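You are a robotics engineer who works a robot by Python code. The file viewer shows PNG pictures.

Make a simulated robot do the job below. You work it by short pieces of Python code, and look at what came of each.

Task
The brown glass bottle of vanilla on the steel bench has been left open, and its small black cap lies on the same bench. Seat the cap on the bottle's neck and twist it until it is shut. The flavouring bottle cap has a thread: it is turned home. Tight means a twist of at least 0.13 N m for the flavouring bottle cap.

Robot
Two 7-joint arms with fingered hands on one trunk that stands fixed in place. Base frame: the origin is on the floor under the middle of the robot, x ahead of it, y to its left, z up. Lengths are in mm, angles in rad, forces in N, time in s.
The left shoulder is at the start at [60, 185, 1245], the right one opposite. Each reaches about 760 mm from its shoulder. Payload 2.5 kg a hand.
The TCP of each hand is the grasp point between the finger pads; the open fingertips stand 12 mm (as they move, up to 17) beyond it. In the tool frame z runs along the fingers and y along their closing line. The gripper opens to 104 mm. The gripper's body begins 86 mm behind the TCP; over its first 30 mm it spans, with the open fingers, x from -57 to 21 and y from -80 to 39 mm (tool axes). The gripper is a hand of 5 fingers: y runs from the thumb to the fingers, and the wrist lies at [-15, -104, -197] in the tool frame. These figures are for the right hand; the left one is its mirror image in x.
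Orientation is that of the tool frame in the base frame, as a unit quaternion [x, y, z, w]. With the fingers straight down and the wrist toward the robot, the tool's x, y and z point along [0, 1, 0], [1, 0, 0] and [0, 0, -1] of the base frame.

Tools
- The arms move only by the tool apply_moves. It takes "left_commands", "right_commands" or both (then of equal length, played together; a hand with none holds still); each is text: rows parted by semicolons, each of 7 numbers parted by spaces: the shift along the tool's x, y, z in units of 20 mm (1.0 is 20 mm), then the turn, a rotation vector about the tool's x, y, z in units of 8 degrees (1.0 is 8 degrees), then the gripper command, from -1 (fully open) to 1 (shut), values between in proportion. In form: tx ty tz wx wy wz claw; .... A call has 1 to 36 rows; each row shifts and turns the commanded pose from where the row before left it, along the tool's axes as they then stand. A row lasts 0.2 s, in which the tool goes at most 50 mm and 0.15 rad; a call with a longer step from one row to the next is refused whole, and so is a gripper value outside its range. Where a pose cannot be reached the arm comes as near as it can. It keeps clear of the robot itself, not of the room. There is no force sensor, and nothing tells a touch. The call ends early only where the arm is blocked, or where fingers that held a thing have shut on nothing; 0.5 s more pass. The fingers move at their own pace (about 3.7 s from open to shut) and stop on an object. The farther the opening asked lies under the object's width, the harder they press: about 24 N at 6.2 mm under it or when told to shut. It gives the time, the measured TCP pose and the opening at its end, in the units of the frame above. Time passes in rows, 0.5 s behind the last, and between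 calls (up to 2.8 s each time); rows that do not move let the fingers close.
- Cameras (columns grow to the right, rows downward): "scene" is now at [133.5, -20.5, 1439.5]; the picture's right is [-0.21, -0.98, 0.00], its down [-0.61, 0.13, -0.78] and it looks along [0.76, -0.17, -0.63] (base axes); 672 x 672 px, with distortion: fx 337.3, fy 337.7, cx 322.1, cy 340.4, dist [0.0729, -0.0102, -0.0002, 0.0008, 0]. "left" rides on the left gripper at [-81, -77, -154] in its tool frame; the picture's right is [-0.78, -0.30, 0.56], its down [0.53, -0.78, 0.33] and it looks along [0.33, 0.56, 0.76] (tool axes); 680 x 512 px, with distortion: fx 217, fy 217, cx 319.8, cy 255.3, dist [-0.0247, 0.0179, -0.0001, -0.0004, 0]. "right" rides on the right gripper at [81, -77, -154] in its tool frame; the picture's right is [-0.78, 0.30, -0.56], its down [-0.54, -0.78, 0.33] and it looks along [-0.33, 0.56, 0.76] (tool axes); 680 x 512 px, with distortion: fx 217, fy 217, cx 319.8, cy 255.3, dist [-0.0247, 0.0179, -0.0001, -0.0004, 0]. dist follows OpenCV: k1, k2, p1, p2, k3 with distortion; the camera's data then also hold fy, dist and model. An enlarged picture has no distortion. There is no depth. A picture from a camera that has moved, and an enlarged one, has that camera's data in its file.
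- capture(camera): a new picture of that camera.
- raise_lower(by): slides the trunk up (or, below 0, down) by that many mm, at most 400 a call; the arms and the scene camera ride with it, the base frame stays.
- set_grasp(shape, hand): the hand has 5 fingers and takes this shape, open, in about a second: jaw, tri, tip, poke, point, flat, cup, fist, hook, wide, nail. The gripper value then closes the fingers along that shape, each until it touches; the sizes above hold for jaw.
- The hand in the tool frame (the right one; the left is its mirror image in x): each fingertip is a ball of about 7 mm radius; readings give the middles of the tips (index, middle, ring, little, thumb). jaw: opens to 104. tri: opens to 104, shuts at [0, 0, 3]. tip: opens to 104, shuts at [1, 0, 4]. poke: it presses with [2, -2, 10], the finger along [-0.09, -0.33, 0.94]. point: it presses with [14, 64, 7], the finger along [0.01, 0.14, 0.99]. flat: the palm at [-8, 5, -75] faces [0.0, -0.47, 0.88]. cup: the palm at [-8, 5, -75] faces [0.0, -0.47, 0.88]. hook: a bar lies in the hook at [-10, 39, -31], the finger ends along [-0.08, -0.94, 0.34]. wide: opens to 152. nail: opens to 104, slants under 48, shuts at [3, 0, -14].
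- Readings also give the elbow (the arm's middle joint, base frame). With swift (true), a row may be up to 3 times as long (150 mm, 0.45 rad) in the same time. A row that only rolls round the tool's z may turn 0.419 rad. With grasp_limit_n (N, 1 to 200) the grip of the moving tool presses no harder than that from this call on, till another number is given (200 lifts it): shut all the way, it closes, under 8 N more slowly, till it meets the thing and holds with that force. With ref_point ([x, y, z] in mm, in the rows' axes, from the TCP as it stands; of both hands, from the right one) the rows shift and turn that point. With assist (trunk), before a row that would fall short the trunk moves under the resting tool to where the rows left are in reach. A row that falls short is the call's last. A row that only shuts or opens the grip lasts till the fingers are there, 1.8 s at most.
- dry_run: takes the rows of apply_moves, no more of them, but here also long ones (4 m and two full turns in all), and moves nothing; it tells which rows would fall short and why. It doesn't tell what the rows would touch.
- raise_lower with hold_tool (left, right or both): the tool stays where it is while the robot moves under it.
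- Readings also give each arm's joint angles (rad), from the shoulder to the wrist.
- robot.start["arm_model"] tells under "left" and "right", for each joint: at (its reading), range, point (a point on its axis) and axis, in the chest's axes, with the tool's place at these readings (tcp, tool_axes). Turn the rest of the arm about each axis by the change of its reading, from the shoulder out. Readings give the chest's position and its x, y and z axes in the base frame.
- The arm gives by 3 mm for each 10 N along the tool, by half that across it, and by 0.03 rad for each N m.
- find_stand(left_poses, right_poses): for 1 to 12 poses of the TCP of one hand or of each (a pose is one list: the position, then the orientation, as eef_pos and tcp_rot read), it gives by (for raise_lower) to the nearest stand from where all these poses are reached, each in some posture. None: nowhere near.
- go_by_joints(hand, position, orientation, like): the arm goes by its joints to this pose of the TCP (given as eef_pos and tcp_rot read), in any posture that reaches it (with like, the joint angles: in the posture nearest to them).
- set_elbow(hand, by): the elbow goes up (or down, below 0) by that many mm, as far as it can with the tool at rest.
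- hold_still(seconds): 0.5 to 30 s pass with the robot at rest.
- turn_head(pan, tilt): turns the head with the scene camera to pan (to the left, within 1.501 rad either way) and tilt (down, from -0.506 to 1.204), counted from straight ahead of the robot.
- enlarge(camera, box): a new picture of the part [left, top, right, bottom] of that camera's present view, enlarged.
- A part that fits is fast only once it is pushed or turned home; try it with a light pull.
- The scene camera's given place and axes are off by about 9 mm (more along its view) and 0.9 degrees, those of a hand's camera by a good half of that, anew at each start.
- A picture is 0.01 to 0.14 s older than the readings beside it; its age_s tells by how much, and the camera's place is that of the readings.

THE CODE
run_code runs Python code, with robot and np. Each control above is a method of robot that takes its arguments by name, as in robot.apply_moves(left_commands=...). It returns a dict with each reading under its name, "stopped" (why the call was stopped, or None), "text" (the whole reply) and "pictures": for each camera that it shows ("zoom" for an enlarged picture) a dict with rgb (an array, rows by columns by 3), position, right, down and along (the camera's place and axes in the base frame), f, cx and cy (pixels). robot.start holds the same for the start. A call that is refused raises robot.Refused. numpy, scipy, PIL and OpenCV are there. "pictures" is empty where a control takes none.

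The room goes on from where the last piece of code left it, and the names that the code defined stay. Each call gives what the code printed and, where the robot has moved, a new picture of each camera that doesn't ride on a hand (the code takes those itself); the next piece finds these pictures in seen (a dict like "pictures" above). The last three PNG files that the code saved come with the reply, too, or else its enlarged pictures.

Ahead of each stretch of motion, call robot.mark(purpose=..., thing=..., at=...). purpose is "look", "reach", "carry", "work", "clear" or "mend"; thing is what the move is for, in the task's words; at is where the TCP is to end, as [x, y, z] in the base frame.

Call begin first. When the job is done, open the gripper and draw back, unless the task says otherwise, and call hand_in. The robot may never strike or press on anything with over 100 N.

Request:
begin()

```text
The code runs in /workdir/runs/start0.
clock: 0.0
left_eef_pos: [497.6, 187.6, 1208.4]
left_tcp_rot: [0.707, 0.707, 0.0, 0.0]
left_gripper_width: 103.7
left_shape: jaw
left_fingertips: [[-6.0, 58.3, 3.1], [11.0, 58.6, 3.2], [28.2, 60.4, 0.2], [42.6, 56.6, -19.1], [-0.7, -59.5, 1.4]]
left_joint angles: [1.347, 0.641, -0.606, 1.754, 0.932, -1.958, 0.648]
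left_elbow: [280.6, 335.0, 1210.1]
right_eef_pos: [452.0, -231.5, 1177.9]
right_tcp_rot: [0.707, 0.707, 0.0, 0.0]
right_gripper_width: 103.5
right_shape: jaw
right_fingertips: [[5.5, 58.1, 2.5], [-10.4, 59.3, 3.9], [-28.4, 59.2, -0.1], [-42.9, 56.6, -18.5], [0.4, -57.8, 1.7]]
right_joint angles: [1.194, 0.923, -0.543, 1.99, 1.101, -1.871, 0.691]
right_elbow: [224.7, -393.7, 1197.5]
trunk travel left (down, up): [-640.0, 300.0]
chest position: [0.0, -0.4, 1243.5]
chest axes: [[1.0, 0.0, 0.0], [0.0, 1.0, 0.0], [0.0, 0.0, 1.0]]
head pan, tilt: [-0.215, 0.679]
at 0 s; pictures: scene
```

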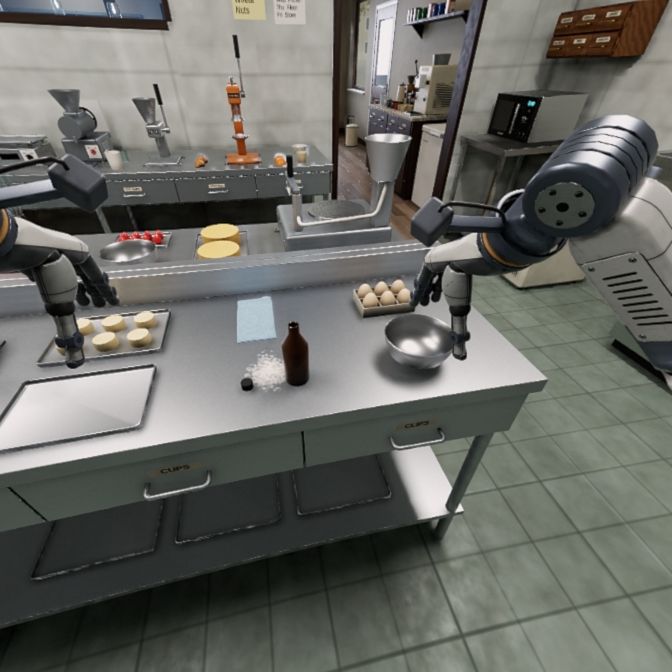

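```python
from PIL import Image
import cv2, json
def show(p,name):
    Image.fromarray(p['rgb']).save(name)
def meta(p): return {k:(np.round(v,4).tolist() if isinstance(v,(np.ndarray,list)) else v) for k,v in p.items() if k!='rgb'}
print({k:v for k,v in robot.start.items() if k not in('pictures','text')})
s0=robot.start['pictures']['scene']; print(meta(s0))
z0=robot.enlarge(camera='scene',box=[222,300,334,412])['pictures']['zoom']; print(meta(z0)); show(z0,'z0.png')
l0=robot.capture(camera='left')['pictures']['left']; show(l0,'l0.png'); print(meta(l0))
r0=robot.capture(camera='right')['pictures']['right']; show(r0,'r0.png'); print(meta(r0))
```

```text
{'stopped': None, 'clock': 0.0, 'left_eef_pos': [497.6, 187.6, 1208.4], 'left_tcp_rot': [0.707, 0.707, 0.0, 0.0], 'left_gripper_width': 103.7, 'left_shape': 'jaw', 'left_fingertips': [[-6.0, 58.3, 3.1], [11.0, 58.6, 3.2], [28.2, 60.4, 0.2], [42.6, 56.6, -19.1], [-0.7, -59.5, 1.4]], 'left_joint angles': [1.347, 0.641, -0.606, 1.754, 0.932, -1.958, 0.648], 'left_elbow': [280.6, 335.0, 1210.1], 'right_eef_pos': [452.0, -231.5, 1177.9], 'right_tcp_rot': [0.707, 0.707, 0.0, 0.0], 'right_gripper_width': 103.5, 'right_shape': 'jaw', 'right_fingertips': [[5.5, 58.1, 2.5], [-10.4, 59.3, 3.9], [-28.4, 59.2, -0.1], [-42.9, 56.6, -18.5], [0.4, -57.8, 1.7]], 'right_joint angles': [1.194, 0.923, -0.543, 1.99, 1.101, -1.871, 0.691], 'right_elbow': [224.7, -393.7, 1197.5], 'trunk travel left (down, up)': [-640.0, 300.0], 'chest position': [0.0, -0.4, 1243.5], 'chest axes': [[1.0, 0.0, 0.0], [0.0, 1.0, 0.0], [0.0, 0.0, 1.0]], 'head pan, tilt': [-0.215, 0.679], 'arm_model': {'left': {'at': [1.34722, 0.64054, -0.60598, 1.75493, 0.93131, -1.95826, 0.64717], 'range': [[-1.15192, 2.96706], [-0.40143, 2.56563], [-2.56563, 2.56563], [0.03491, 2.51327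], [-2.86234, 2.86234], [-2.00713, 2.00713], [-3.00197, 3.00197]], 'point': [[60.0, 126.2, 0.0], [60.0, 185.0, 0.0], [123.3, 233.4, -14.4], [281.4, 337.2, -33.5], [328.8, 300.9, 27.8], [392.9, 202.1, 159.7], [426.0, 202.1, 115.8]], 'axis': [[0.0, -1.0, 0.0], [0.2218, 0.0, 0.9751], [-0.7818, -0.5977, 0.1778], [0.3527, -0.659, -0.6644], [-0.3625, 0.5583, -0.7462], [-0.4817, -0.7977, -0.3629], [-0.6018, 0.0001, 0.7986]], 'slides': [False, False, False, False, False, False, False], 'tcp': [497.3, 187.1, -37.5], 'tool_axes': [[0.0002, 1.0, 0.0], [1.0, -0.0002, 0.0], [0.0, 0.0, -1.0]]}, 'right': {'at': [1.19398, 0.92276, -0.5435, 1.99002, 1.10183, -1.87082, 0.69167], 'range': [[-1.15192, 2.96706], [-0.40143, 2.56563], [-2.56563, 2.56563], [0.03491, 2.51327], [-2.86234, 2.86234], [-2.00713, 2.00713], [-3.00197, 3.00197]], 'point': [[60.0, -126.2, 0.0], [60.0, -185.0, 0.0], [105.5, -249.6, -18.0], [225.5, -394.0, -47.1], [275.5, -355.3, 10.6], [347.9, -247.6, 130.6], [381.0, -247.5, 86.7]], 'axis': [[0.0, -1.0, 0.0], [-0.3679, 0.0, -0.9299], [0.5613, -0.7973, -0.2221], [-0.4443, -0.5167, 0.7319], [0.4093, 0.6096, 0.6789], [0.51, -0.7698, 0.3838], [0.6018, 0.0005, -0.7987]], 'slides': [False, False, False, False, False, False, False], 'tcp': [452.3, -232.5, -66.6], 'tool_axes': [[-0.0007, 1.0, 0.0001], [1.0, 0.0007, 0.0], [0.0, 0.0001, -1.0]]}}}
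{'position': [133.5, -20.5, 1439.5], 'right': [-0.2138, -0.9769, 0.0], 'down': [-0.6139, 0.1343, -0.7779], 'along': [0.7599, -0.1663, -0.6284], 'f': 337.3, 'cx': 322.1, 'cy': 340.4, 'fy': 337.7, 'dist': [0.0729, -0.0102, -0.0002, 0.0008, 0.0], 'model': 'radial', 'age_s': 0.037}
{'position': [133.5, -20.5, 1439.5], 'right': [-0.2138, -0.9769, 0.0], 'down': [-0.6139, 0.1343, -0.7779], 'along': [0.7599, -0.1663, -0.6284], 'f': 2032.0, 'cx': 600.0, 'cy': 242.7, 'age_s': 0.037}
{'position': [419.8, 106.3, 1360.8], 'right': [-0.2967, -0.7756, -0.5571], 'down': [-0.7763, 0.5356, -0.3323], 'along': [0.5561, 0.334, -0.761], 'f': 217.0, 'cx': 319.8, 'cy': 255.3, 'fy': 217.0, 'dist': [-0.0247, 0.0179, -0.0001, -0.0004, 0.0], 'model': 'radial', 'age_s': 0.035}
{'position': [375.6, -151.1, 1332.0], 'right': [0.297, -0.7757, 0.5569], 'down': [-0.7773, -0.5352, -0.3309], 'along': [0.5547, -0.3345, -0.7619], 'f': 217.0, 'cx': 319.8, 'cy': 255.3, 'fy': 217.0, 'dist': [-0.0247, 0.0179, -0.0001, -0.0004, 0.0], 'model': 'radial', 'age_s': 0.033}
at 0 s; pictures: z0.png, l0.png, r0.png
```

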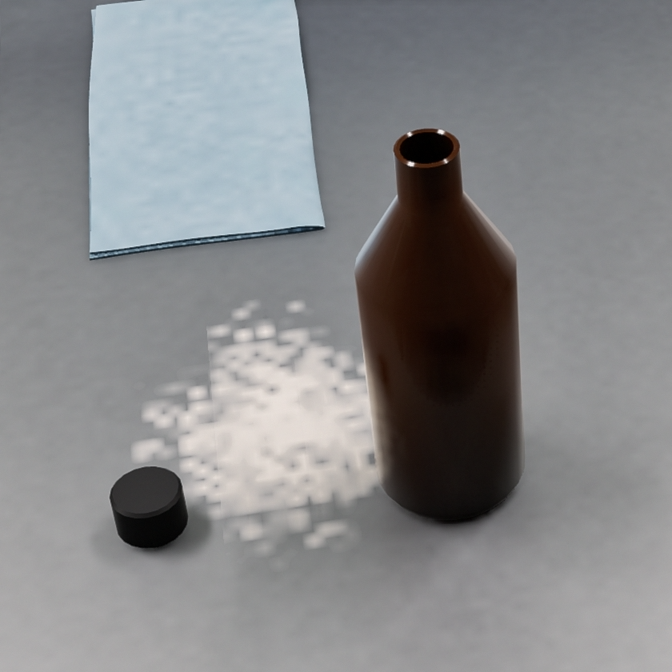

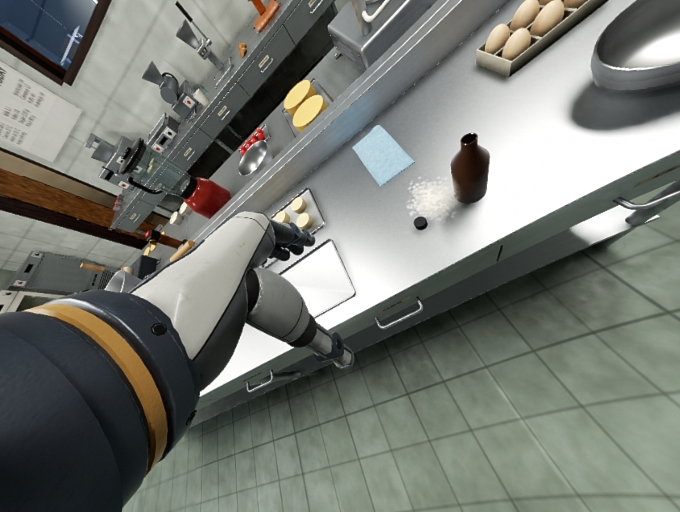

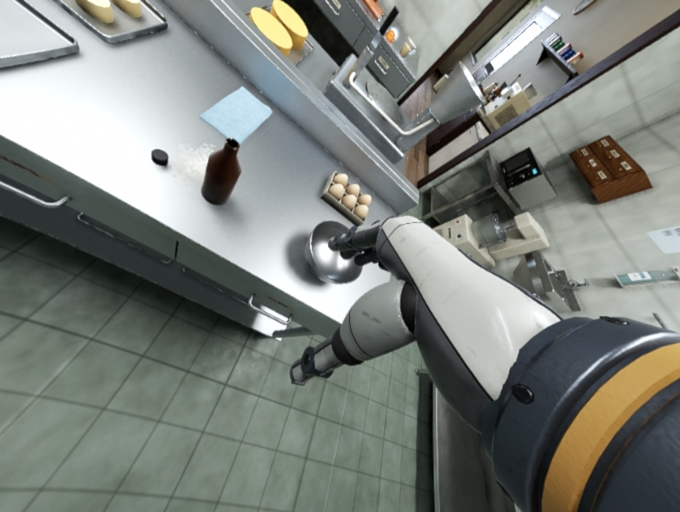

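```python
zl=robot.enlarge(camera='left',box=[395,125,507,237])['pictures']['zoom']; print(meta(zl), zl['rgb'].shape); show(zl,'zl.png')
zr=robot.enlarge(camera='right',box=[140,110,252,222])['pictures']['zoom']; print(meta(zr)); show(zr,'zr.png')
```

```text
{'position': [419.8, 106.3, 1360.8], 'right': [-0.2967, -0.7756, -0.5571], 'down': [-0.7763, 0.5356, -0.3323], 'along': [0.5561, 0.334, -0.761], 'f': 984.7, 'cx': -260.2, 'cy': 596.3, 'age_s': 0.035} (513, 680, 3)
{'position': [375.6, -151.1, 1332.0], 'right': [0.297, -0.7757, 0.5569], 'down': [-0.7773, -0.5352, -0.3309], 'along': [0.5547, -0.3345, -0.7619], 'f': 984.7, 'cx': 905.2, 'cy': 664.4, 'age_s': 0.033}
at 0 s; pictures: zl.png, zr.png
```

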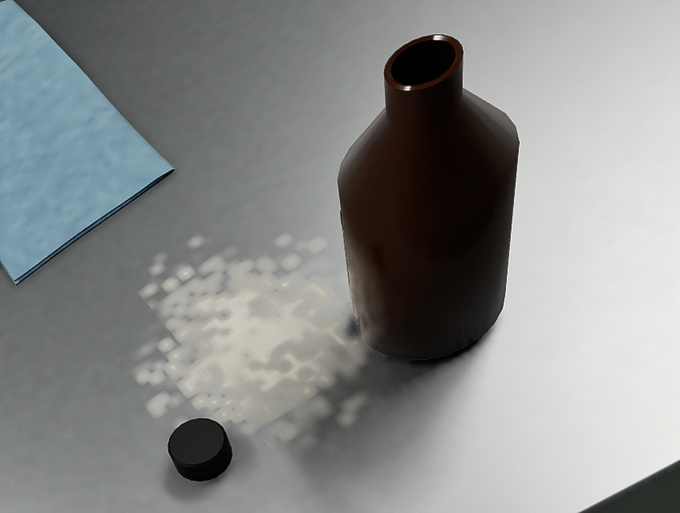

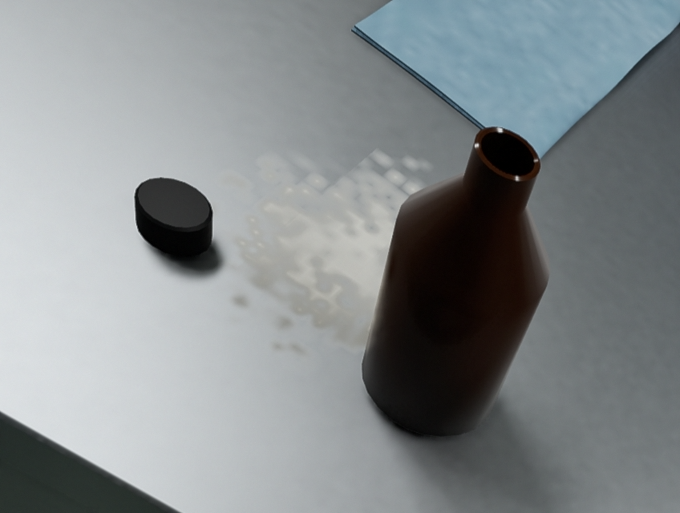

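```python
from scipy.spatial.transform import Rotation as Rot
from scipy.optimize import least_squares
def camR(p): return np.array([p['right'],p['down'],p['along']],float).T
def ray(p,u,v):
    if 'dist' in p:
        K=np.array([[p['f'],0,p['cx']],[0,p['fy'],p['cy']],[0,0,1.]])
        x,y=cv2.undistortPoints(np.array([[[u,v]]],float),K,np.array(p['dist']))[0,0]
    else: x,y=(u-p['cx'])/p['f'],(v-p['cy'])/p['f']
    d=camR(p)@np.array([x,y,1.]); return np.array(p['position'],float), d/np.linalg.norm(d)
def proj(p,X):
    X=np.atleast_2d(np.array(X,float)); c=(X-np.array(p['position']))@camR(p)
    if 'dist' in p:
        K=np.array([[p['f'],0,p['cx']],[0,p['fy'],p['cy']],[0,0,1.]])
        return cv2.projectPoints(c,np.zeros(3),np.zeros(3),K,np.array(p['dist']))[0][:,0]
    return np.c_[c[:,0]/c[:,2]*p['f']+p['cx'],c[:,1]/c[:,2]*p['f']+p['cy']]
def tri(obs):
    A=np.zeros((3,3));b=np.zeros(3);rs=[ray(*o) for o in obs]
    for o,d in rs:
        M=np.eye(3)-np.outer(d,d);A+=M;b+=M@o
    X=np.linalg.solve(A,b)
    return X.round(1),[round(float(np.linalg.norm(np.cross(X-o,d))),1) for o,d in rs]
def onz(p,u,v,z):
    o,d=ray(p,u,v); return o+d*(z-o[2])/d[2]
pts={'neck':[(z0,427,147.5),(zl,424,62),(zr,507,154)],
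'cap':[(z0,146,490),(zl,197.5,441),(zr,174,203)],
'cloth_nl':[(z0,90,259),(zl,16,284),(zr,352,30)],
'cloth_nr':[(z0,325,229),(zl,174,171)]}
for k,o in pts.items():
    print(k,tri(o), tri(o[-2:]), tri(o[:2]))
```

```text
neck (array([ 675.4,  -66.4, 1040.5]), [14.2, 8.0, 6.9]) (array([ 676.8,  -58.8, 1038.5]), [0.1, 0.1]) (array([ 703.6,  -79. , 1013.8]), [7.8, 7.8])
cap (array([666. ,  45. , 913.8]), [15.8, 10.6, 7.0]) (array([670.9,  54.8, 905.6]), [2.9, 2.9]) (array([696.2,  41.4, 876.9]), [10.5, 10.5])
cloth_nl (array([822.2,  65.2, 901.3]), [17.7, 11.6, 7.1]) (array([830.5,  76.1, 893.9]), [2.2, 2.2]) (array([891.4,  63.2, 837.3]), [10.2, 10.2])
cloth_nr (array([890.2, -47.3, 836.6]), [9.4, 9.4]) (array([890.2, -47.3, 836.6]), [9.4, 9.4]) (array([890.2, -47.3, 836.6]), [9.4, 9.4])
at 0 s; pictures: none, as the robot has not moved
```

```python
for nm,p,uv in [('s',s0,(0,478)),('s',s0,(547,379)),('s',s0,(300,424)),('zl',zl,(580,512)),('zl',zl,(680,461)),('zr',zr,(0,411)),('zr',zr,(180,512))]:
    print(nm,uv,onz(p,*uv,890).round(0))
print('bowl',tri([(s0,420,334),(r0,336,250)]), onz(s0,385,335,960),onz(s0,456,335,960))
AM=robot.start['arm_model']
def fk(hand,q,full=False):
    m=AM[hand]; R=np.eye(3); t=np.zeros(3); P=[]
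    for i in range(7):
        a=np.array(m['axis'][i]);a/=np.linalg.norm(a); p=np.array(m['point'][i])
        P.append(R@p+t)
        Ri=Rot.from_rotvec(a*(q[i]-m['at'][i])).as_matrix()
        t=t+R@(p-Ri@p); R=R@Ri
    pos=R@np.array(m['tcp'])+t; Rt=R@np.array(m['tool_axes']).T
    return (pos,Rt,P) if full else (pos,Rt)
for h,sg in(('left',1),('right',-1)):
    for e in (0.035,0.2,0.3,0.4,0.5,0.6,0.8,1.0):
        q=np.array(AM[h]['at']);q[3]=e
        pos,Rt,P=fk(h,q,True); print(h,e,np.linalg.norm(P[5]-P[1]).round(1))
Rdown=Rot.from_quat([.7071,.7071,0,0])
def Rz(d): return Rot.from_euler('z',d,degrees=True)
for yaw in (0,-10,-20,-30):
    try: print(yaw, robot.find_stand(left_poses=[[671,55,901]+list((Rz(yaw)*Rdown).as_quat())])['text'])
    except Exception as ex: print(ex)
```

```text
s (0, 478) [558. 434. 890.]
s (547, 379) [ 559. -623.  890.]
s (300, 424) [551. -67. 890.]
zl (580, 512) [564. -39. 890.]
zl (680, 461) [563. -75. 890.]
zr (0, 411) [555.  41. 890.]
zr (180, 512) [556. -25. 890.]
bowl (array([ 652.4, -338.6,  995.1]), [9.5, 9.5]) [ 701.68547736 -292.99892938  960.        ] [ 667.15482171 -449.81864451  960.        ]
left 0.035 530.6
left 0.2 531.4
left 0.3 530.1
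left 0.4 527.4
left 0.5 523.5
left 0.6 518.2
left 0.8 503.8
left 1.0 484.4
right 0.035 530.6
right 0.2 531.3
right 0.3 530.0
right 0.4 527.4
right 0.5 523.4
right 0.6 518.1
right 0.8 503.7
right 1.0 484.3
0 by: None
-10 by: None
-20 by: None
-30 by: None
at 0 s; pictures: scene
```

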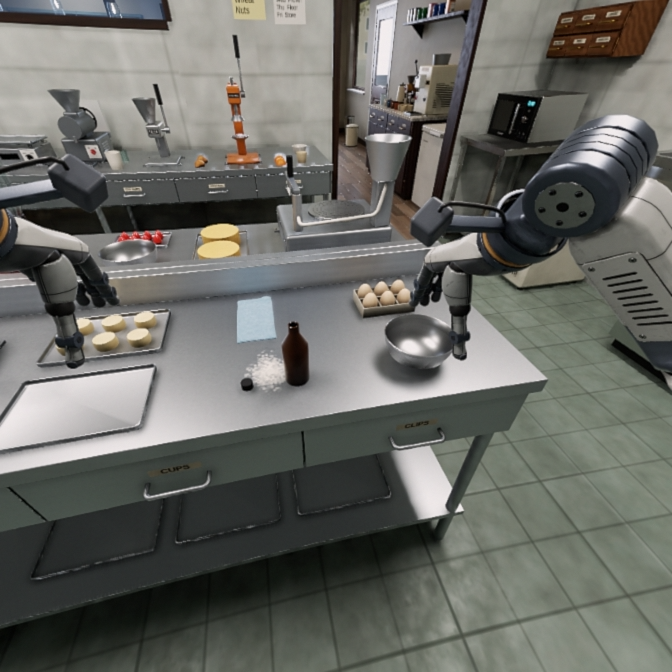

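```python
def Rx(d): return Rot.from_euler('x',d,degrees=True)
def Ry(d): return Rot.from_euler('y',d,degrees=True)
WR={'left':np.array([15,-104,-197.]),'right':np.array([-15,-104,-197.])}
SH={'left':np.array([60,185.]),'right':np.array([60,-185.])}
def fs(hand,poses):
    r=robot.find_stand(**{hand+'_poses':[list(map(float,p))+list(map(float,R.as_quat())) for p,R in poses]})
    return r['text']
for x in (670,665,660,650,640,630,620,600):
    R=Rz(-20)*Rdown; p=np.array([x,55,901.]); w=p+R.apply(WR['left'])
    print(x,np.linalg.norm(w[:2]-SH['left']).round(1),fs('left',[(p,R)]))
from scipy.optimize import minimize
def ik(hand,p,R,cz,q0=None,w=0.02,margin=0.05):
    m=AM[hand]; rg=np.array(m['range']); q0=np.array(m['at'] if q0 is None else q0)
    pc=np.array(p)-np.array([0,0,cz]); Rm=R.as_matrix()
    def f(q):
        a,b=fk(hand,q); return np.r_[(a-pc)/10,Rot.from_matrix(b@Rm.T).as_rotvec()*20,w*(q-q0)]
    r=least_squares(f,np.clip(q0,rg[:,0]+margin+1e-3,rg[:,1]-margin-1e-3),bounds=(rg[:,0]+margin,rg[:,1]-margin))
    e=f(r.x); return r.x,np.linalg.norm(e[:3])*10,np.degrees(np.linalg.norm(e[3:6])/20)
for cz in (1150,1100,1050):
    q,a,b=ik('left',[671,55,901],Rz(-20)*Rdown,cz); print(cz,q.round(2),a,b)
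```

```text
670 523.6 by: None
665 518.7 by: None
660 513.7 by: None
650 503.8 by: None
640 494.0 by: -100.0
630 484.1 by: -100.0
620 474.3 by: -100.0
600 454.6 by: -100.0
1150 [ 1.33 -0.01 -0.8   0.42  0.8  -0.98 -0.06] 0.0024485674376195036 0.0006046645790492525
1100 [ 1.4   0.01 -0.79  0.48  0.81 -1.1  -0.02] 0.0018785299220410205 0.0004864457723937061
1050 [ 1.51 -0.01 -0.77  0.43  0.82 -1.17 -0.04] 0.002321645777065814 0.0006474828274156746
at 0 s; pictures: scene
```

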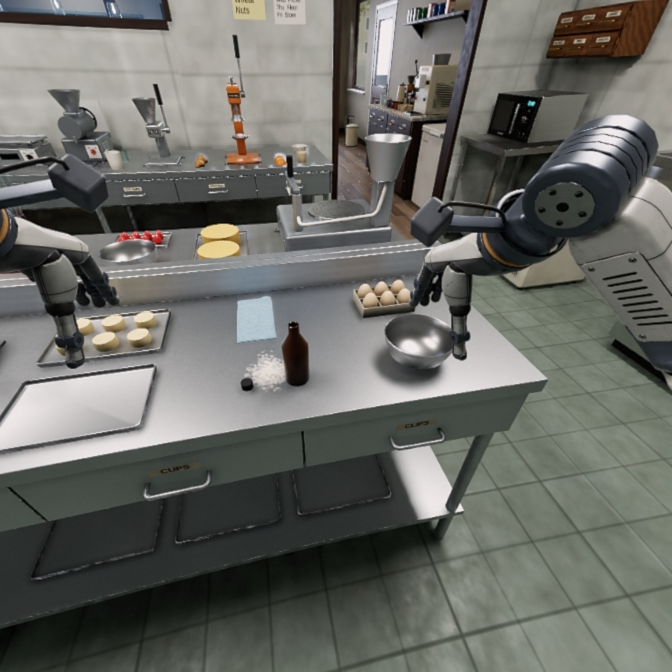

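```python
state=dict(robot.start)
def cur(h): return np.array(state[h+'_eef_pos'],float), Rot.from_quat(state[h+'_tcp_rot'])
def row(p0,R0,p1,R1,g):
    t=R0.inv().apply(np.array(p1)-np.array(p0))/20; w=np.degrees((R0.inv()*R1).as_rotvec())/8
    return ' '.join('%.4f'%v for v in list(t)+list(w)+[g])
for x in (640,655,665,671,678):
    p0,R0=cur('left')
    r=robot.dry_run(left_commands=row(p0,R0,[x,55,1046],Rz(-20)*Rdown,-1)); print(x,r['text'])
```

```text
640 every row is in reach
left fingertips at the last pose, as now bent (base frame): [[692.0, 29.0, 1042.0], [699.0, 45.0, 1041.0], [706.0, 60.0, 1045.0], [708.0, 75.0, 1064.0], [584.0, 75.0, 1043.0]]
655 every row is in reach
left fingertips at the last pose, as now bent (base frame): [[707.0, 29.0, 1042.0], [714.0, 45.0, 1041.0], [721.0, 60.0, 1045.0], [723.0, 75.0, 1064.0], [599.0, 75.0, 1043.0]]
665 every row is in reach
left fingertips at the last pose, as now bent (base frame): [[717.0, 29.0, 1042.0], [724.0, 45.0, 1041.0], [731.0, 60.0, 1045.0], [733.0, 75.0, 1064.0], [609.0, 75.0, 1043.0]]
671 every row is in reach
left fingertips at the last pose, as now bent (base frame): [[723.0, 29.0, 1042.0], [730.0, 45.0, 1041.0], [737.0, 60.0, 1045.0], [739.0, 75.0, 1064.0], [615.0, 75.0, 1043.0]]
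678 every row is in reach
left fingertips at the last pose, as now bent (base frame): [[730.0, 29.0, 1042.0], [737.0, 45.0, 1041.0], [744.0, 60.0, 1045.0], [746.0, 75.0, 1064.0], [622.0, 75.0, 1043.0]]
at 0 s; pictures: scene
```

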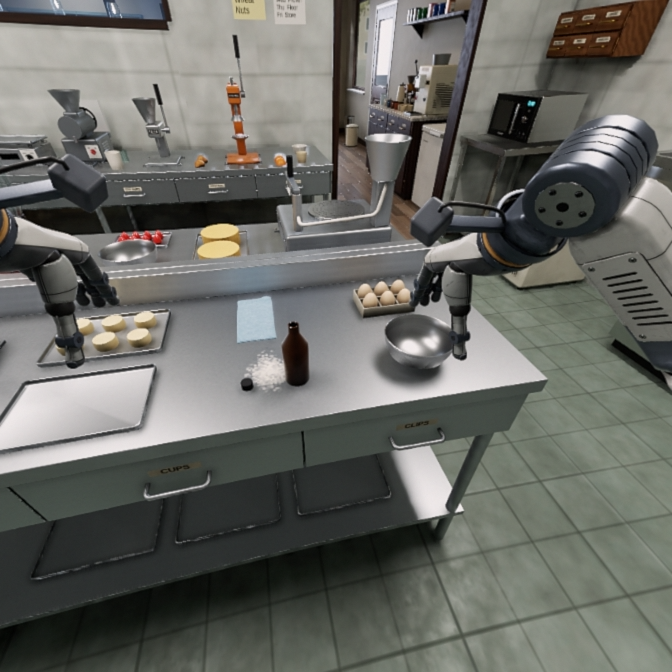

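```python
def circ(c,r,n=90,R=None):
    a=np.linspace(0,2*np.pi,n); P=np.c_[r*np.cos(a),r*np.sin(a),0*a]
    if R is not None: P=R.apply(P)
    return P+np.array(c,float)
def overlay(p,curves,name=None,gam=0.6,pts=()):
    im=(255*(p['rgb']/255.)**gam).astype(np.uint8).copy()
    for C in curves:
        for u,v in proj(p,C):
            if 0<=u<im.shape[1]-1 and 0<=v<im.shape[0]-1: im[int(round(v)),int(round(u))]=(0,255,0)
    for X in pts:
        u,v=proj(p,X)[0]; cv2.drawMarker(im,(int(round(u)),int(round(v))),(255,0,0),cv2.MARKER_CROSS,8,1)
    if name: Image.fromarray(im).save(name)
    return im
B=np.array([676.8,-58.8]);C=np.array([670.9,54.8]);zb=890
cv=[circ([*B,1038.5],11.2),circ([*B,1020],11.2),circ([*B,993],28.5),circ([*B,zb+3],28.5),circ([*C,905.6],14),circ([*C,zb],14)]
overlay(zl,cv,'a.png');overlay(zr,cv,'b.png')
def Rside(head): # right hand, index on top, fingers along heading
    z=np.array([np.cos(np.radians(head)),np.sin(np.radians(head)),0]);x=np.array([0,0,1.]);return Rot.from_matrix(np.c_[x,np.cross(z,x),z])
for hd in (40,50,60,70):
    for p in ([677,-59,962],[605,60,962]):
        q,a,b=ik('right',p,Rside(hd),1125); print(hd,p,q.round(2),round(a,1),round(b,1),(fk('right',q,True)[2][3]+[0,0,1125]).round())
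q=None
for yaw in (-20,0,20,35,40,20,0,-20,-40,-60,-75,-80):
    q,a,b=ik('left',[605,60,1040],Rz(yaw)*Rdown,1125,q); P=fk('left',q,True)[2]; print(yaw,q.round(2),round(a,1),round(b,1),(P[3]+[0,0,1125]).round(),np.linalg.norm(P[5]-P[1]).round())
```

```text
40 [677, -59, 962] [ 0.51 -0.35  0.17  1.32  0.14 -0.24  1.04] 0.0 0.0 [201. -95. 912.]
40 [605, 60, 962] [ 0.69  0.12 -1.04  1.46 -0.82 -0.97  2.95] 0.0 0.0 [ 239. -200.  922.]
50 [677, -59, 962] [ 0.53 -0.15  0.04  1.28  0.62 -0.33  0.83] 0.0 0.0 [ 213. -147.  905.]
50 [605, 60, 962] [ 0.3  -0.35 -0.21  1.5  -0.3  -0.3   1.59] 0.0 0.0 [152. -88. 890.]
60 [677, -59, 962] [ 0.62  0.11 -0.21  1.17  1.15 -0.32  0.66] 0.0 0.0 [ 231. -211.  917.]
60 [605, 60, 962] [ 0.34 -0.32 -0.11  1.48  0.48 -0.39  0.86] 0.0 0.0 [165. -99. 891.]
70 [677, -59, 962] [ 0.71  0.07 -0.03  0.99  1.46 -0.6   0.23] 0.0 0.0 [ 251. -204.  934.]
70 [605, 60, 962] [ 0.45 -0.07 -0.27  1.41  0.86 -0.4   0.82] 0.0 0.0 [ 195. -162.  892.]
-20 [ 1.43  0.23 -0.77  1.11  0.85 -1.53  0.26] 0.0 0.0 [ 326.  232. 1102.] 472.0
0 [ 1.44  0.18 -0.83  1.14  0.66 -1.64  0.63] 0.0 0.0 [ 328.  218. 1104.] 468.0
20 [ 1.48  0.08 -0.88  1.05  0.51 -1.76  0.94] 0.0 0.0 [ 330.  192. 1114.] 479.0
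35 [ 1.53 -0.02 -0.91  0.89  0.42 -1.84  1.14] 0.0 0.0 [ 330.  165. 1127.] 496.0
40 [ 1.56 -0.06 -0.91  0.81  0.4  -1.85  1.2 ] 0.0 0.0 [ 329.  154. 1133.] 503.0
20 [ 1.49  0.08 -0.88  1.05  0.51 -1.76  0.94] 0.0 0.0 [ 330.  192. 1115.] 479.0
0 [ 1.44  0.18 -0.83  1.14  0.66 -1.64  0.63] 0.0 0.0 [ 328.  218. 1104.] 468.0
-20 [ 1.43  0.22 -0.76  1.11  0.84 -1.54  0.25] 0.0 0.0 [ 326.  231. 1101.] 472.0
-40 [ 1.45  0.21 -0.69  0.95  1.02 -1.51 -0.19] 0.0 0.0 [ 327.  228. 1108.] 490.0
-60 [ 1.56  0.12 -0.63  0.59  1.16 -1.54 -0.7 ] 0.0 0.0 [ 330.  206. 1137.] 519.0
-75 [ 1.71 -0.01 -0.36  0.15  0.98 -1.57 -1.15] 5.8 1.9 [ 325.  175. 1181.] 532.0
-80 [ 1.7  -0.03 -0.03  0.15  0.67 -1.62 -1.24] 9.8 3.1 [ 325.  176. 1181.] 532.0
at 0 s; pictures: a.png, b.png
```

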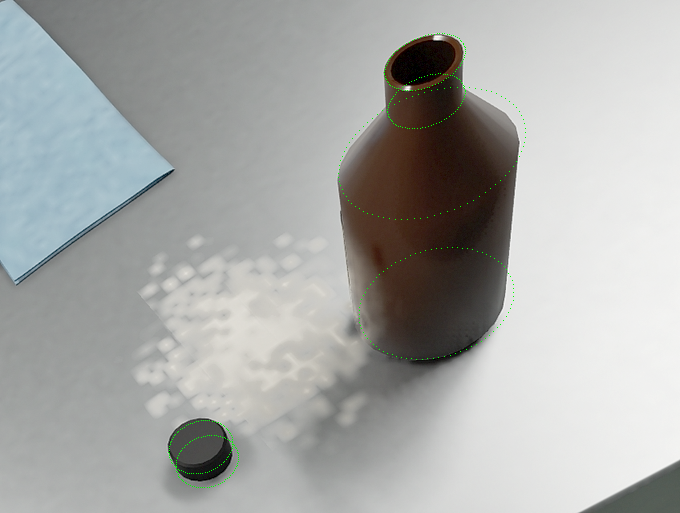

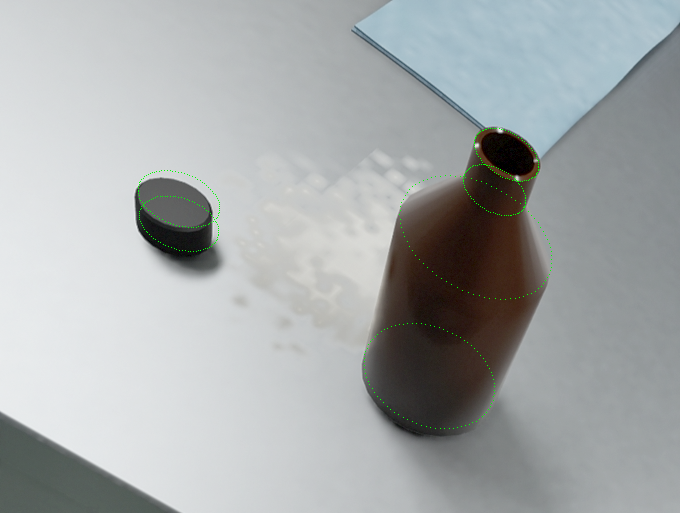

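```python
from scipy.spatial.transform import Slerp
log=[]
def upd(r):
    global state
    state={**state,**{k:v for k,v in r.items() if k!='pictures'}}; log.append(r); return r
def brief():
    print('t',state['clock'],'stopped',state['stopped'],'chest',state['chest position'])
    for h in('left','right'):
        p,R=cur(h); e=np.degrees((R*cmd[h][1].inv()).as_rotvec())
        print(h,p,'cmd',cmd[h][0].round(1),'roterr',e.round(2),'w',state[h+'_gripper_width'],'q',state[h+'_joint angles'],'elb',state[h+'_elbow']);print('   tips',state[h+'_fingertips'])
cmd={h:[cur(h)[0],Rdown,-1.0] for h in('left','right')}
def G(w): return float(np.clip(1-2*w/104,-1,1))
def seg(a,b,n,ease=True):
    s=np.arange(1,n+1)/n
    if ease: s=0.5*s+0.5*(0.5-0.5*np.cos(np.pi*s))
    s=np.clip(s,0,1)
    sl=Slerp([0,1],Rot.concatenate([a[1],b[1]]))
    return [[np.array(a[0],float)*(1-t)+np.array(b[0],float)*t,sl(t),a[2]*(1-t)+b[2]*t] for t in s]
def rows(h,path):
    out=[];pr=cmd[h]
    for w in path: out.append(row(pr[0],pr[1],w[0],w[1],w[2]));pr=w
    return '; '.join(out)
def go(left=None,right=None,dry=False,**kw):
    a={}
    if left and right:
        n=max(len(left),len(right)); left=left+[left[-1]]*(n-len(left)); right=right+[right[-1]]*(n-len(right))
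    if left:a['left_commands']=rows('left',left)
    if right:a['right_commands']=rows('right',right)
    if dry: r=robot.dry_run(**a); print(r['text']); return r
    r=upd(robot.apply_moves(**a,**kw))
    if left:cmd['left']=list(left[-1])
    if right:cmd['right']=list(right[-1])
    brief()
    if r['stopped']: print(r['text'])
    return r
robot.mark(purpose='reach',thing='small black cap',at=[671,55,903])
r=upd(robot.raise_lower(by=-125)); print(r['text'])
for h in cmd: cmd[h][0]=cmd[h][0]+[0,0,-125]
r=upd(robot.set_grasp(shape='tri',hand='left')); brief()
RS=Rside(60); zS=RS.apply([0,0,1])
L=seg(cmd['left'],[[663,57,955],Rz(-20)*Rdown,G(52)],16)
Rr=seg(cmd['right'],[np.array([677,-59,968])-85*zS,RS,-1],16)
go(L,Rr,dry=True)
```

```text
clock: 2.1
left_eef_pos: [497.7, 186.9, 1082.7]
left_tcp_rot: [0.707, 0.707, 0.0, 0.0]
left_gripper_width: 103.7
left_shape: jaw
left_fingertips: [[-6.0, 58.3, 3.1], [11.0, 58.6, 3.2], [28.2, 60.4, 0.2], [42.6, 56.6, -19.1], [-0.7, -59.5, 1.4]]
left_joint angles: [1.356, 0.641, -0.611, 1.751, 0.937, -1.958, 0.649]
left_elbow: [283.6, 337.6, 1088.1]
right_eef_pos: [451.6, -233.6, 1052.4]
right_tcp_rot: [0.706, 0.708, 0.0, 0.0]
right_gripper_width: 103.5
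right_shape: jaw
right_fingertips: [[5.5, 58.1, 2.5], [-10.4, 59.3, 3.9], [-28.4, 59.2, -0.1], [-42.9, 56.6, -18.5], [0.4, -57.8, 1.7]]
right_joint angles: [1.204, 0.925, -0.55, 1.988, 1.107, -1.871, 0.693]
right_elbow: [227.4, -394.1, 1074.4]
trunk travel left (down, up): [-515.0, 425.0]
chest position: [-0.5, -0.2, 1118.5]
chest axes: [[1.0, 0.0, 0.0001], [0.0, 1.0, 0.0], [-0.0001, 0.0, 1.0]]
head pan, tilt: [-0.215, 0.679]
t 3.0 stopped None chest [-0.5, -0.2, 1118.5]
left [ 497.7  186.1 1082.3] cmd [ 497.6  187.6 1083.4] roterr [0. 0. 0.] w 102.1 q [1.354, 0.642, -0.611, 1.752, 0.937, -1.958, 0.649] elb [280.6, 337.6, 1085.8]
   tips [[-7.7, 57.6, 2.8], [8.5, 59.2, 3.8], [25.5, -6.5, -53.2], [35.9, -9.1, -56.4], [-0.7, -59.5, 1.4]]
right [ 451.7 -233.6 1052.5] cmd [ 452.  -231.5 1052.9] roterr [0. 0. 0.] w 103.5 q [1.204, 0.925, -0.55, 1.986, 1.107, -1.871, 0.693] elb [227.4, -394.1, 1074.4]
   tips [[5.5, 58.1, 2.5], [-10.4, 59.3, 3.9], [-28.4, 59.2, -0.1], [-42.9, 56.6, -18.5], [0.4, -57.8, 1.7]]
every row is in reach
left fingertips at the last pose, as now bent (base frame): [[714.0, 29.0, 951.0], [721.0, 45.0, 950.0], [665.0, 82.0, 1007.0], [667.0, 94.0, 1010.0], [607.0, 77.0, 952.0]]
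right fingertips at the last pose, as now bent (base frame): [[687.0, -160.0, 974.0], [688.0, -159.0, 957.0], [686.0, -163.0, 940.0], [675.0, -178.0, 925.0], [585.0, -102.0, 968.0]]
at 3 s; pictures: scene
```

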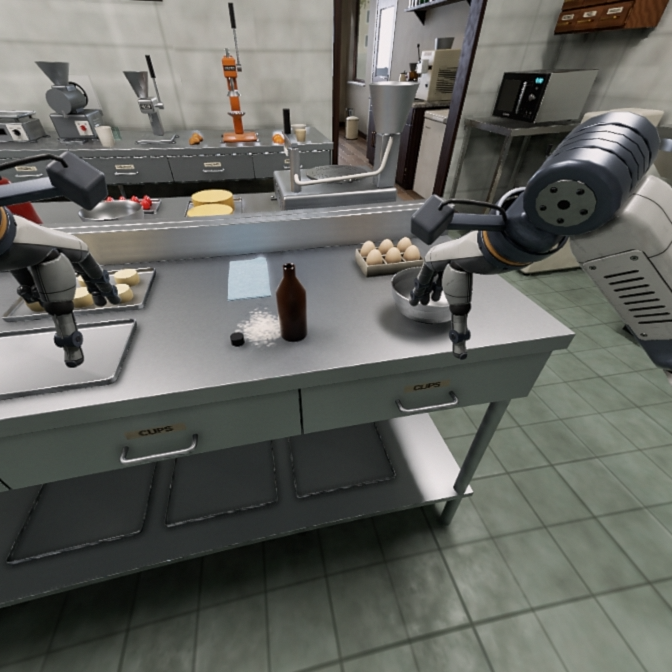

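```python
def zoomat(cam,X,half,full=None):
    f=full or robot.capture(camera=cam)['pictures'][cam]
    u,v=proj(f,X)[0]; H,W=f['rgb'].shape[:2]; hw=half*W/H
    u=np.clip(u,hw,W-hw);v=np.clip(v,half,H-half)
    z=robot.enlarge(camera=cam,box=[int(round(u-hw)),int(round(v-half)),int(round(u+hw)),int(round(v+half))])['pictures']['zoom']
    z['cam']=cam; z['st']={h:cur(h) for h in('left','right')}; return z
z0['cam']='scene';zl['cam']='left';zr['cam']='right'
z1=zoomat('scene',[675,-10,955],56); zl1=zoomat('left',[675,-30,975],85); zr1=zoomat('right',[675,-25,965],85)
show(z1,'a.png');show(zl1,'b.png');show(zr1,'c.png')
```

```text
at 3 s; pictures: a.png, b.png, c.png
```

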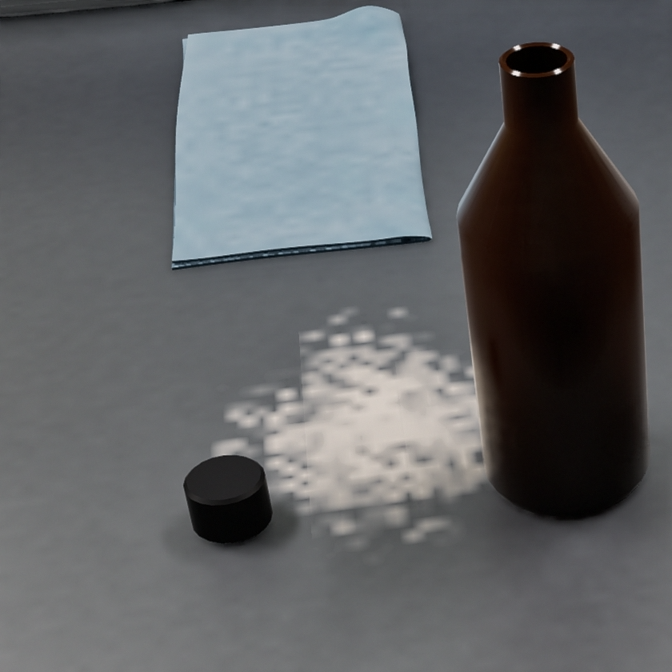

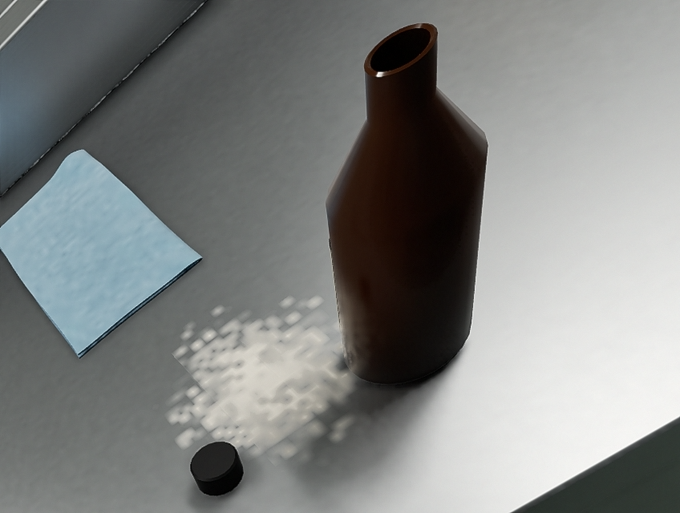

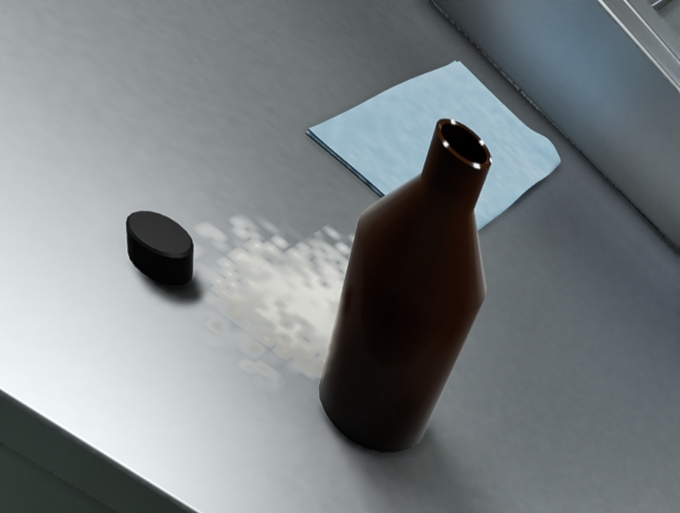

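```python
from scipy.ndimage import map_coordinates, gaussian_filter
from scipy.spatial import ConvexHull
CAL={c:np.zeros(6) for c in('scene','left','right')}
def orth(M):
    U,_,V=np.linalg.svd(M);return U@V
def corr(p,cal=None,d=None):
    e=(CAL[p['cam']] if cal is None else cal)+(p.get('d',0) if d is None else d)
    R=orth(camR(p)); R2=R@Rot.from_rotvec(np.radians(e[3:])).as_matrix()
    q=dict(p); q['position']=np.array(p['position'])+R@e[:3]; q['right'],q['down'],q['along']=R2.T; return q
PRI={'scene':np.array([5,5,8,.7,.7,.7]),'left':np.array([3,3,4,.35,.35,.35]),'right':np.array([3,3,4,.35,.35,.35])}
pts={'neck':[(z0,427,147.5),(zl,424,62),(zr,507,154),(z1,536.5,59.5),(zl1,401,50),(zr1,464,144)],
'cap':[(z0,146,490),(zl,197.5,441),(zr,174,203),(z1,224,479),(zl1,214,462),(zr1,160,233)],
'cloth_nl':[(z0,90,259),(zl,16,284),(zr,352,30),(z1,172,268),(zl1,80,357),(zr1,306,132)],
'cloth_nr':[(z0,325,229),(zl,174,171),(z1,431,239),(zl1,202,259)],
'f1':[(z0,296,306),(zl,318,245),(z1,398,313),(zl1,314.5,302)]}
cams=['scene','left','right'];keys=list(pts)
def f(x):
    r=[x[6*i:6*i+6]/PRI[c] for i,c in enumerate(cams)]
    for j,k in enumerate(keys):
        X=x[18+3*j:21+3*j]
        for p,u,v in pts[k]:
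            i=cams.index(p['cam']); r.append((proj(corr(p,x[6*i:6*i+6]),X)[0]-[u,v])/2.5)
    return np.concatenate(r)
x0=np.r_[np.zeros(18),np.concatenate([tri(pts[k])[0] for k in keys])]
s=least_squares(f,x0); sd=np.sqrt(np.diag(np.linalg.inv(s.jac.T@s.jac)))
for i,c in enumerate(cams): CAL[c]=s.x[6*i:6*i+6]; print(c,CAL[c].round(2))
PT={}
for j,k in enumerate(keys): PT[k]=s.x[18+3*j:21+3*j]; print(k,PT[k].round(1),sd[18+3*j:21+3*j].round(1))
print(s.fun[18:].round(1))
```

```text
scene [  1.95   2.5  -15.01  -0.21  -1.21  -0.24]
left [-2.4  -0.74 -6.63 -0.23  0.46  0.4 ]
right [-1.82 -0.65  9.83  0.    0.24 -0.  ]
neck [ 674.1  -64.8 1040.6] [3.3 2.6 2.8]
cap [671.3  49.  903.2] [3.6 2.7 3.2]
cloth_nl [831.2  70.5 889.9] [4.8 3.1 3.7]
cloth_nr [832.4 -30.9 888. ] [5.4 3.2 4.1]
f1 [679.3 -18.6 963.7] [3.8 2.7 3.2]
[-1.6 -0.9  0.9 -3.3  0.8 -0.7 -1.7  2.8  0.9  0.4 -0.8  0.6 -1.1 -1.4
  0.9 -1.1  0.3 -1.  -0.8  1.6  1.3 -0.3 -0.3  1.  -0.5 -2.   0.8 -0.1
  0.2 -0.6 -0.3  0.5  1.   1.1 -0.7  1.2 -0.8 -1.5  0.5 -1.3 -0.5  1.5
  1.   0.6  4.6  7.7 -3.   7.8  2.7 -8.2 -3.9 -3.6]
at 3 s; pictures: none, as the robot has not moved
```

```python
del pts['f1'];keys=list(pts)
x0=np.r_[np.zeros(18),np.concatenate([tri(pts[k])[0] for k in keys])]
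s=least_squares(f,x0); sd=np.sqrt(np.diag(np.linalg.inv(s.jac.T@s.jac)))
for i,c in enumerate(cams): CAL[c]=s.x[6*i:6*i+6]; print(c,CAL[c].round(2))
for j,k in enumerate(keys): PT[k]=s.x[18+3*j:21+3*j]; print(k,PT[k].round(1),sd[18+3*j:21+3*j].round(1))
print(s.fun[18:].round(1))
def hull(p,P):
    uv=proj(p,P); h=ConvexHull(uv); return uv[h.vertices],h.equations
def sdist(eq,m): return (m@eq[:,:2].T+eq[:,2]).max(1)
SZ=dict(rn=11.0,hn=19.,rb=27.5,hs=47.,H=151.,rc=13.4,hc=15.5)
def bottle_parts(top,R=None,S=None):
    S=S or SZ; R=R or Rot.identity(); top=np.array(top,float)
    c=lambda d,r:circ(top+R.apply([0,0,-d]),r,49,R)
    return [np.r_[c(0,S['rn']),c(S['hn'],S['rn'])], np.r_[c(S['hn'],S['rn']),c(S['hs'],S['rb']),c(S['H']-5,S['rb']),c(S['H'],S['rb']-3.5)]]
def cap_parts(top,R=None,S=None):
    S=S or SZ; R=R or Rot.identity(); top=np.array(top,float)
    c=lambda d,r:circ(top+R.apply([0,0,-d]),r,49,R)
    return [np.r_[c(0,S['rc']-1.0),c(1.0,S['rc']),c(S['hc'],S['rc'])]]
def sil(p,parts,m): return np.min([sdist(hull(p,P)[1],m) for P in parts],0)
def edges(p,parts,rng=8,step=6,thr=0.05):
    q=corr(p); g=gaussian_filter(np.sqrt(p['rgb'][...,1:].mean(2)/255.),0.8); out=[]
    hs=[hull(q,P) for P in parts]
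    for i,(V,eq) in enumerate(hs):
        V2=np.r_[V,V[:1]]; L=np.r_[0,np.cumsum(np.linalg.norm(np.diff(V2,axis=0),axis=1))]
        for t in np.arange(0,L[-1],step):
            m=np.array([np.interp(t,L,V2[:,0]),np.interp(t,L,V2[:,1])])
            if any(sdist(e2,m[None])[0]<3 for j,(_,e2) in enumerate(hs) if j!=i): continue
            if not(rng<m[0]<g.shape[1]-rng and rng<m[1]<g.shape[0]-rng): continue
            n=eq[np.argmax(m@eq[:,:2].T+eq[:,2]),:2]; ts=np.arange(-rng,rng+.01,.25)
            pr=map_coordinates(g,[m[1]+ts*n[1],m[0]+ts*n[0]],order=1); d=gaussian_filter(np.gradient(pr)*4,2); k=np.argmax(d)
            if d[k]>thr and 2<k<len(ts)-3: out.append(m+ts[k]*n)
    return np.array(out).reshape(-1,2)
def draw(p,parts,E=None,gam=0.6):
    im=(255*(p['rgb']/255.)**gam).astype(np.uint8).copy()
    for P in parts:
        V,_=hull(corr(p),P); cv2.polylines(im,[(V*16).round().astype(np.int32)],True,(0,255,0),1,cv2.LINE_AA,4)
    if E is not None:
        for u,v in E: cv2.circle(im,(int(round(u)),int(round(v))),1,(255,0,0),-1)
    return im
def bundle(views,rng=8):
    # views: list of (picture, use_bottle, use_cap)
    global BT,CT
    Eb=[edges(p,bottle_parts(BT),rng) if b else np.zeros((0,2)) for p,b,c in views]
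    Ec=[edges(p,cap_parts(CT),rng,4) if c else np.zeros((0,2)) for p,b,c in views]
    sk=list(SZ); n0=18+5+len(sk)+6
    def un(x):
        S=dict(zip(sk,x[23:23+len(sk)])); bt=x[18:21]; ct=np.r_[x[21:23],bt[2]-S['H']+S['hc']]; return S,bt,ct
    def f(x):
        S,bt,ct=un(x); r=[x[6*i:6*i+6]/PRI[c] for i,c in enumerate(cams)]
        bp,cp=bottle_parts(bt,S=S),cap_parts(ct,S=S)
        for j,(p,b,c) in enumerate(views):
            i=cams.index(p['cam']); d=x[n0+6*j:n0+6*j+6]; q=corr(p,x[6*i:6*i+6],d); r.append(d/[.7,.7,.7,.08,.08,.08])
            if len(Eb[j]): r.append(sil(q,bp,Eb[j])/2)
            if len(Ec[j]): r.append(sil(q,cp,Ec[j])/2)
            for k,X in(('neck',bt),('cap',ct),('cloth_nl',x[n0-6:n0-3]),('cloth_nr',x[n0-3:n0])):
                for pp,u,v in pts[k]:
                    if pp is p: r.append((proj(q,X)[0]-[u,v])/1.5)
        return np.concatenate(r)
    x0=np.r_[np.concatenate([CAL[c] for c in cams]),BT,CT[:2],[SZ[k] for k in sk],PT['cloth_nl'],PT['cloth_nr'],np.concatenate([p.get('d',np.zeros(6)) for p,b,c in views])]
    s=least_squares(f,x0,loss='soft_l1',f_scale=1.5,max_nfev=15); x=s.x
    sd=np.sqrt(np.diag(np.linalg.inv(s.jac.T@s.jac)))
    S,BT,CT=un(x); SZ.update(S); PT['cloth_nl']=x[n0-6:n0-3];PT['cloth_nr']=x[n0-3:n0]
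    for i,c in enumerate(cams): CAL[c]=x[6*i:6*i+6]; print(c,CAL[c].round(2),sd[6*i:6*i+6].round(2))
    for j,(p,b,c) in enumerate(views): p['d']=x[n0+6*j:n0+6*j+6]; p['E']=np.r_[Eb[j],Ec[j]]
    print('BT',BT.round(1),'CT',CT.round(1),sd[18:23].round(1),{k:round(v,2) for k,v in SZ.items()},'bench',round(BT[2]-SZ['H'],1),'rms',np.sqrt(np.mean(s.fun**2)).round(2),PT['cloth_nl'].round(1))
BT=PT['neck'].copy();CT=PT['cap'].copy()
views=[(p,1,1) for p in(z0,zl,zr,z1,zl1,zr1)]
import time;t=time.time();bundle(views);print(time.time()-t)
for p,n in((z1,'a'),(zl1,'b'),(zr1,'c')): Image.fromarray(draw(p,bottle_parts(BT)+cap_parts(CT),p['E'])).save(n+'.png')
```

```text
scene [-3.57  3.51 -7.32  0.18 -1.06 -0.01]
left [ 1.24 -1.95 -6.93 -0.12  0.39 -0.08]
right [-2.08 -1.8   4.73  0.05  0.32  0.14]
neck [ 670.2  -63.3 1046.9] [3.3 2.6 2.8]
cap [666.5  48.2 913.7] [3.5 2.7 3.2]
cloth_nl [824.7  69.3 900.1] [4.7 3.1 3.7]
cloth_nr [826.4 -30.1 898. ] [5.4 3.2 4.1]
[ 0.1  0.3 -0.2 -0.6  0.2  0.  -0.2  0.1 -0.  -0.3 -0.9  0.2  0.2  0.6
 -0.   0.6  0.5 -0.7 -0.  -0.   0.2 -0.5 -0.1 -0.2  0.1 -0.3  0.2  0.7
  0.4 -0.1 -0.2 -0.6  0.1  0.4 -0.4  0.5 -0.1 -0.2 -0.1 -0.2 -0.1  0.2
  0.3  0.1]
scene [  1.     3.17 -11.37   0.14  -1.15  -0.5 ] [2.98 3.08 4.21 0.25 0.26 0.2 ]
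left [ 1.73 -1.09 -9.67 -0.21  0.62 -0.17] [2.64 2.48 4.02 0.24 0.13 0.26]
right [-2.47 -4.54  3.85 -0.79  0.27  0.35] [2.62 3.02 3.84 0.29 0.14 0.24]
BT [ 668.8  -65.5 1046.8] CT [666.   46.2 912.1] [3.8 3.  4.  3.8 3. ] {'rn': np.float64(10.78), 'hn': np.float64(21.26), 'rb': np.float64(27.75), 'hs': np.float64(50.23), 'H': np.float64(152.29), 'rc': np.float64(12.79), 'hc': np.float64(17.62)} bench 894.5 rms 0.6 [827.3  67.4 895.1]
5.113177537918091
at 3 s; pictures: a.png, b.png, c.png
```

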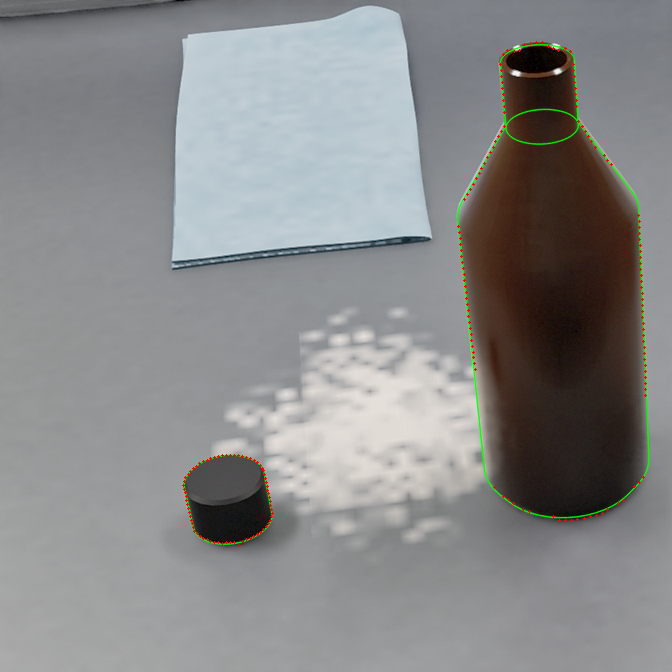

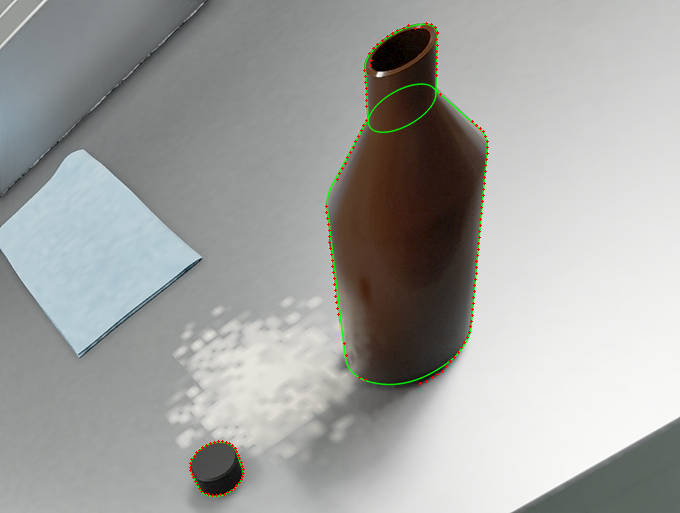

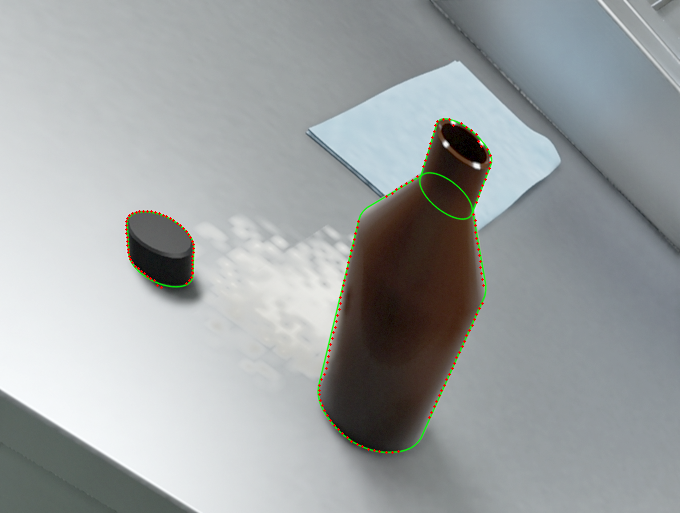

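```python
RL=Rz(-20)*Rdown
L=seg(cmd['left'],[[664,45,945],RL,G(52)],16)
Rr=seg(cmd['right'],[np.array([669,-65,970])-65*zS,RS,-1],16)
r=go(L,Rr,dry=True)
if 'every row' in r['text']:
    robot.mark(purpose='reach',thing='small black cap (left hand) and bottle of vanilla (right hand)',at=[664,45,945])
    go(L,Rr)
    l2=robot.capture(camera='left')['pictures']['left'];r2=robot.capture(camera='right')['pictures']['right']
    show(l2,'a.png');show(r2,'b.png')
```

```text
every row is in reach
left fingertips at the last pose, as now bent (base frame): [[715.0, 17.0, 941.0], [722.0, 33.0, 940.0], [666.0, 71.0, 997.0], [667.0, 82.0, 1000.0], [608.0, 65.0, 942.0]]
right fingertips at the last pose, as now bent (base frame): [[689.0, -148.0, 976.0], [690.0, -148.0, 959.0], [688.0, -152.0, 942.0], [677.0, -167.0, 927.0], [587.0, -91.0, 970.0]]
t 6.8 stopped None chest [-0.5, -0.1, 1118.7]
left [663.7  43.7 943. ] cmd [664.  45. 945.] roterr [ 0.09  0.07 -0.11] w 48.8 q [1.442, 0.044, -0.906, 0.569, 0.897, -1.148, 0.059] elb [329.7, 181.9, 1095.3]
   tips [[-9.0, 32.0, 3.2], [8.6, 32.4, 4.0], [25.0, -7.2, -56.4], [36.6, -7.5, -62.4], [0.7, -30.8, 3.8]]
right [ 637.4 -121.1  971.8] cmd [ 636.5 -121.3  970. ] roterr [-0.19  0.17 -0.02] w 103.5 q [0.492, 0.387, -0.262, 1.445, 1.131, -0.339, 0.946] elb [193.8, -282.7, 907.2]
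   tips [[5.5, 58.1, 2.5], [-10.4, 59.3, 3.9], [-28.4, 59.2, -0.1], [-42.9, 56.6, -18.5], [0.4, -57.8, 1.7]]
at 7 s; pictures: scene, a.png, b.png
```

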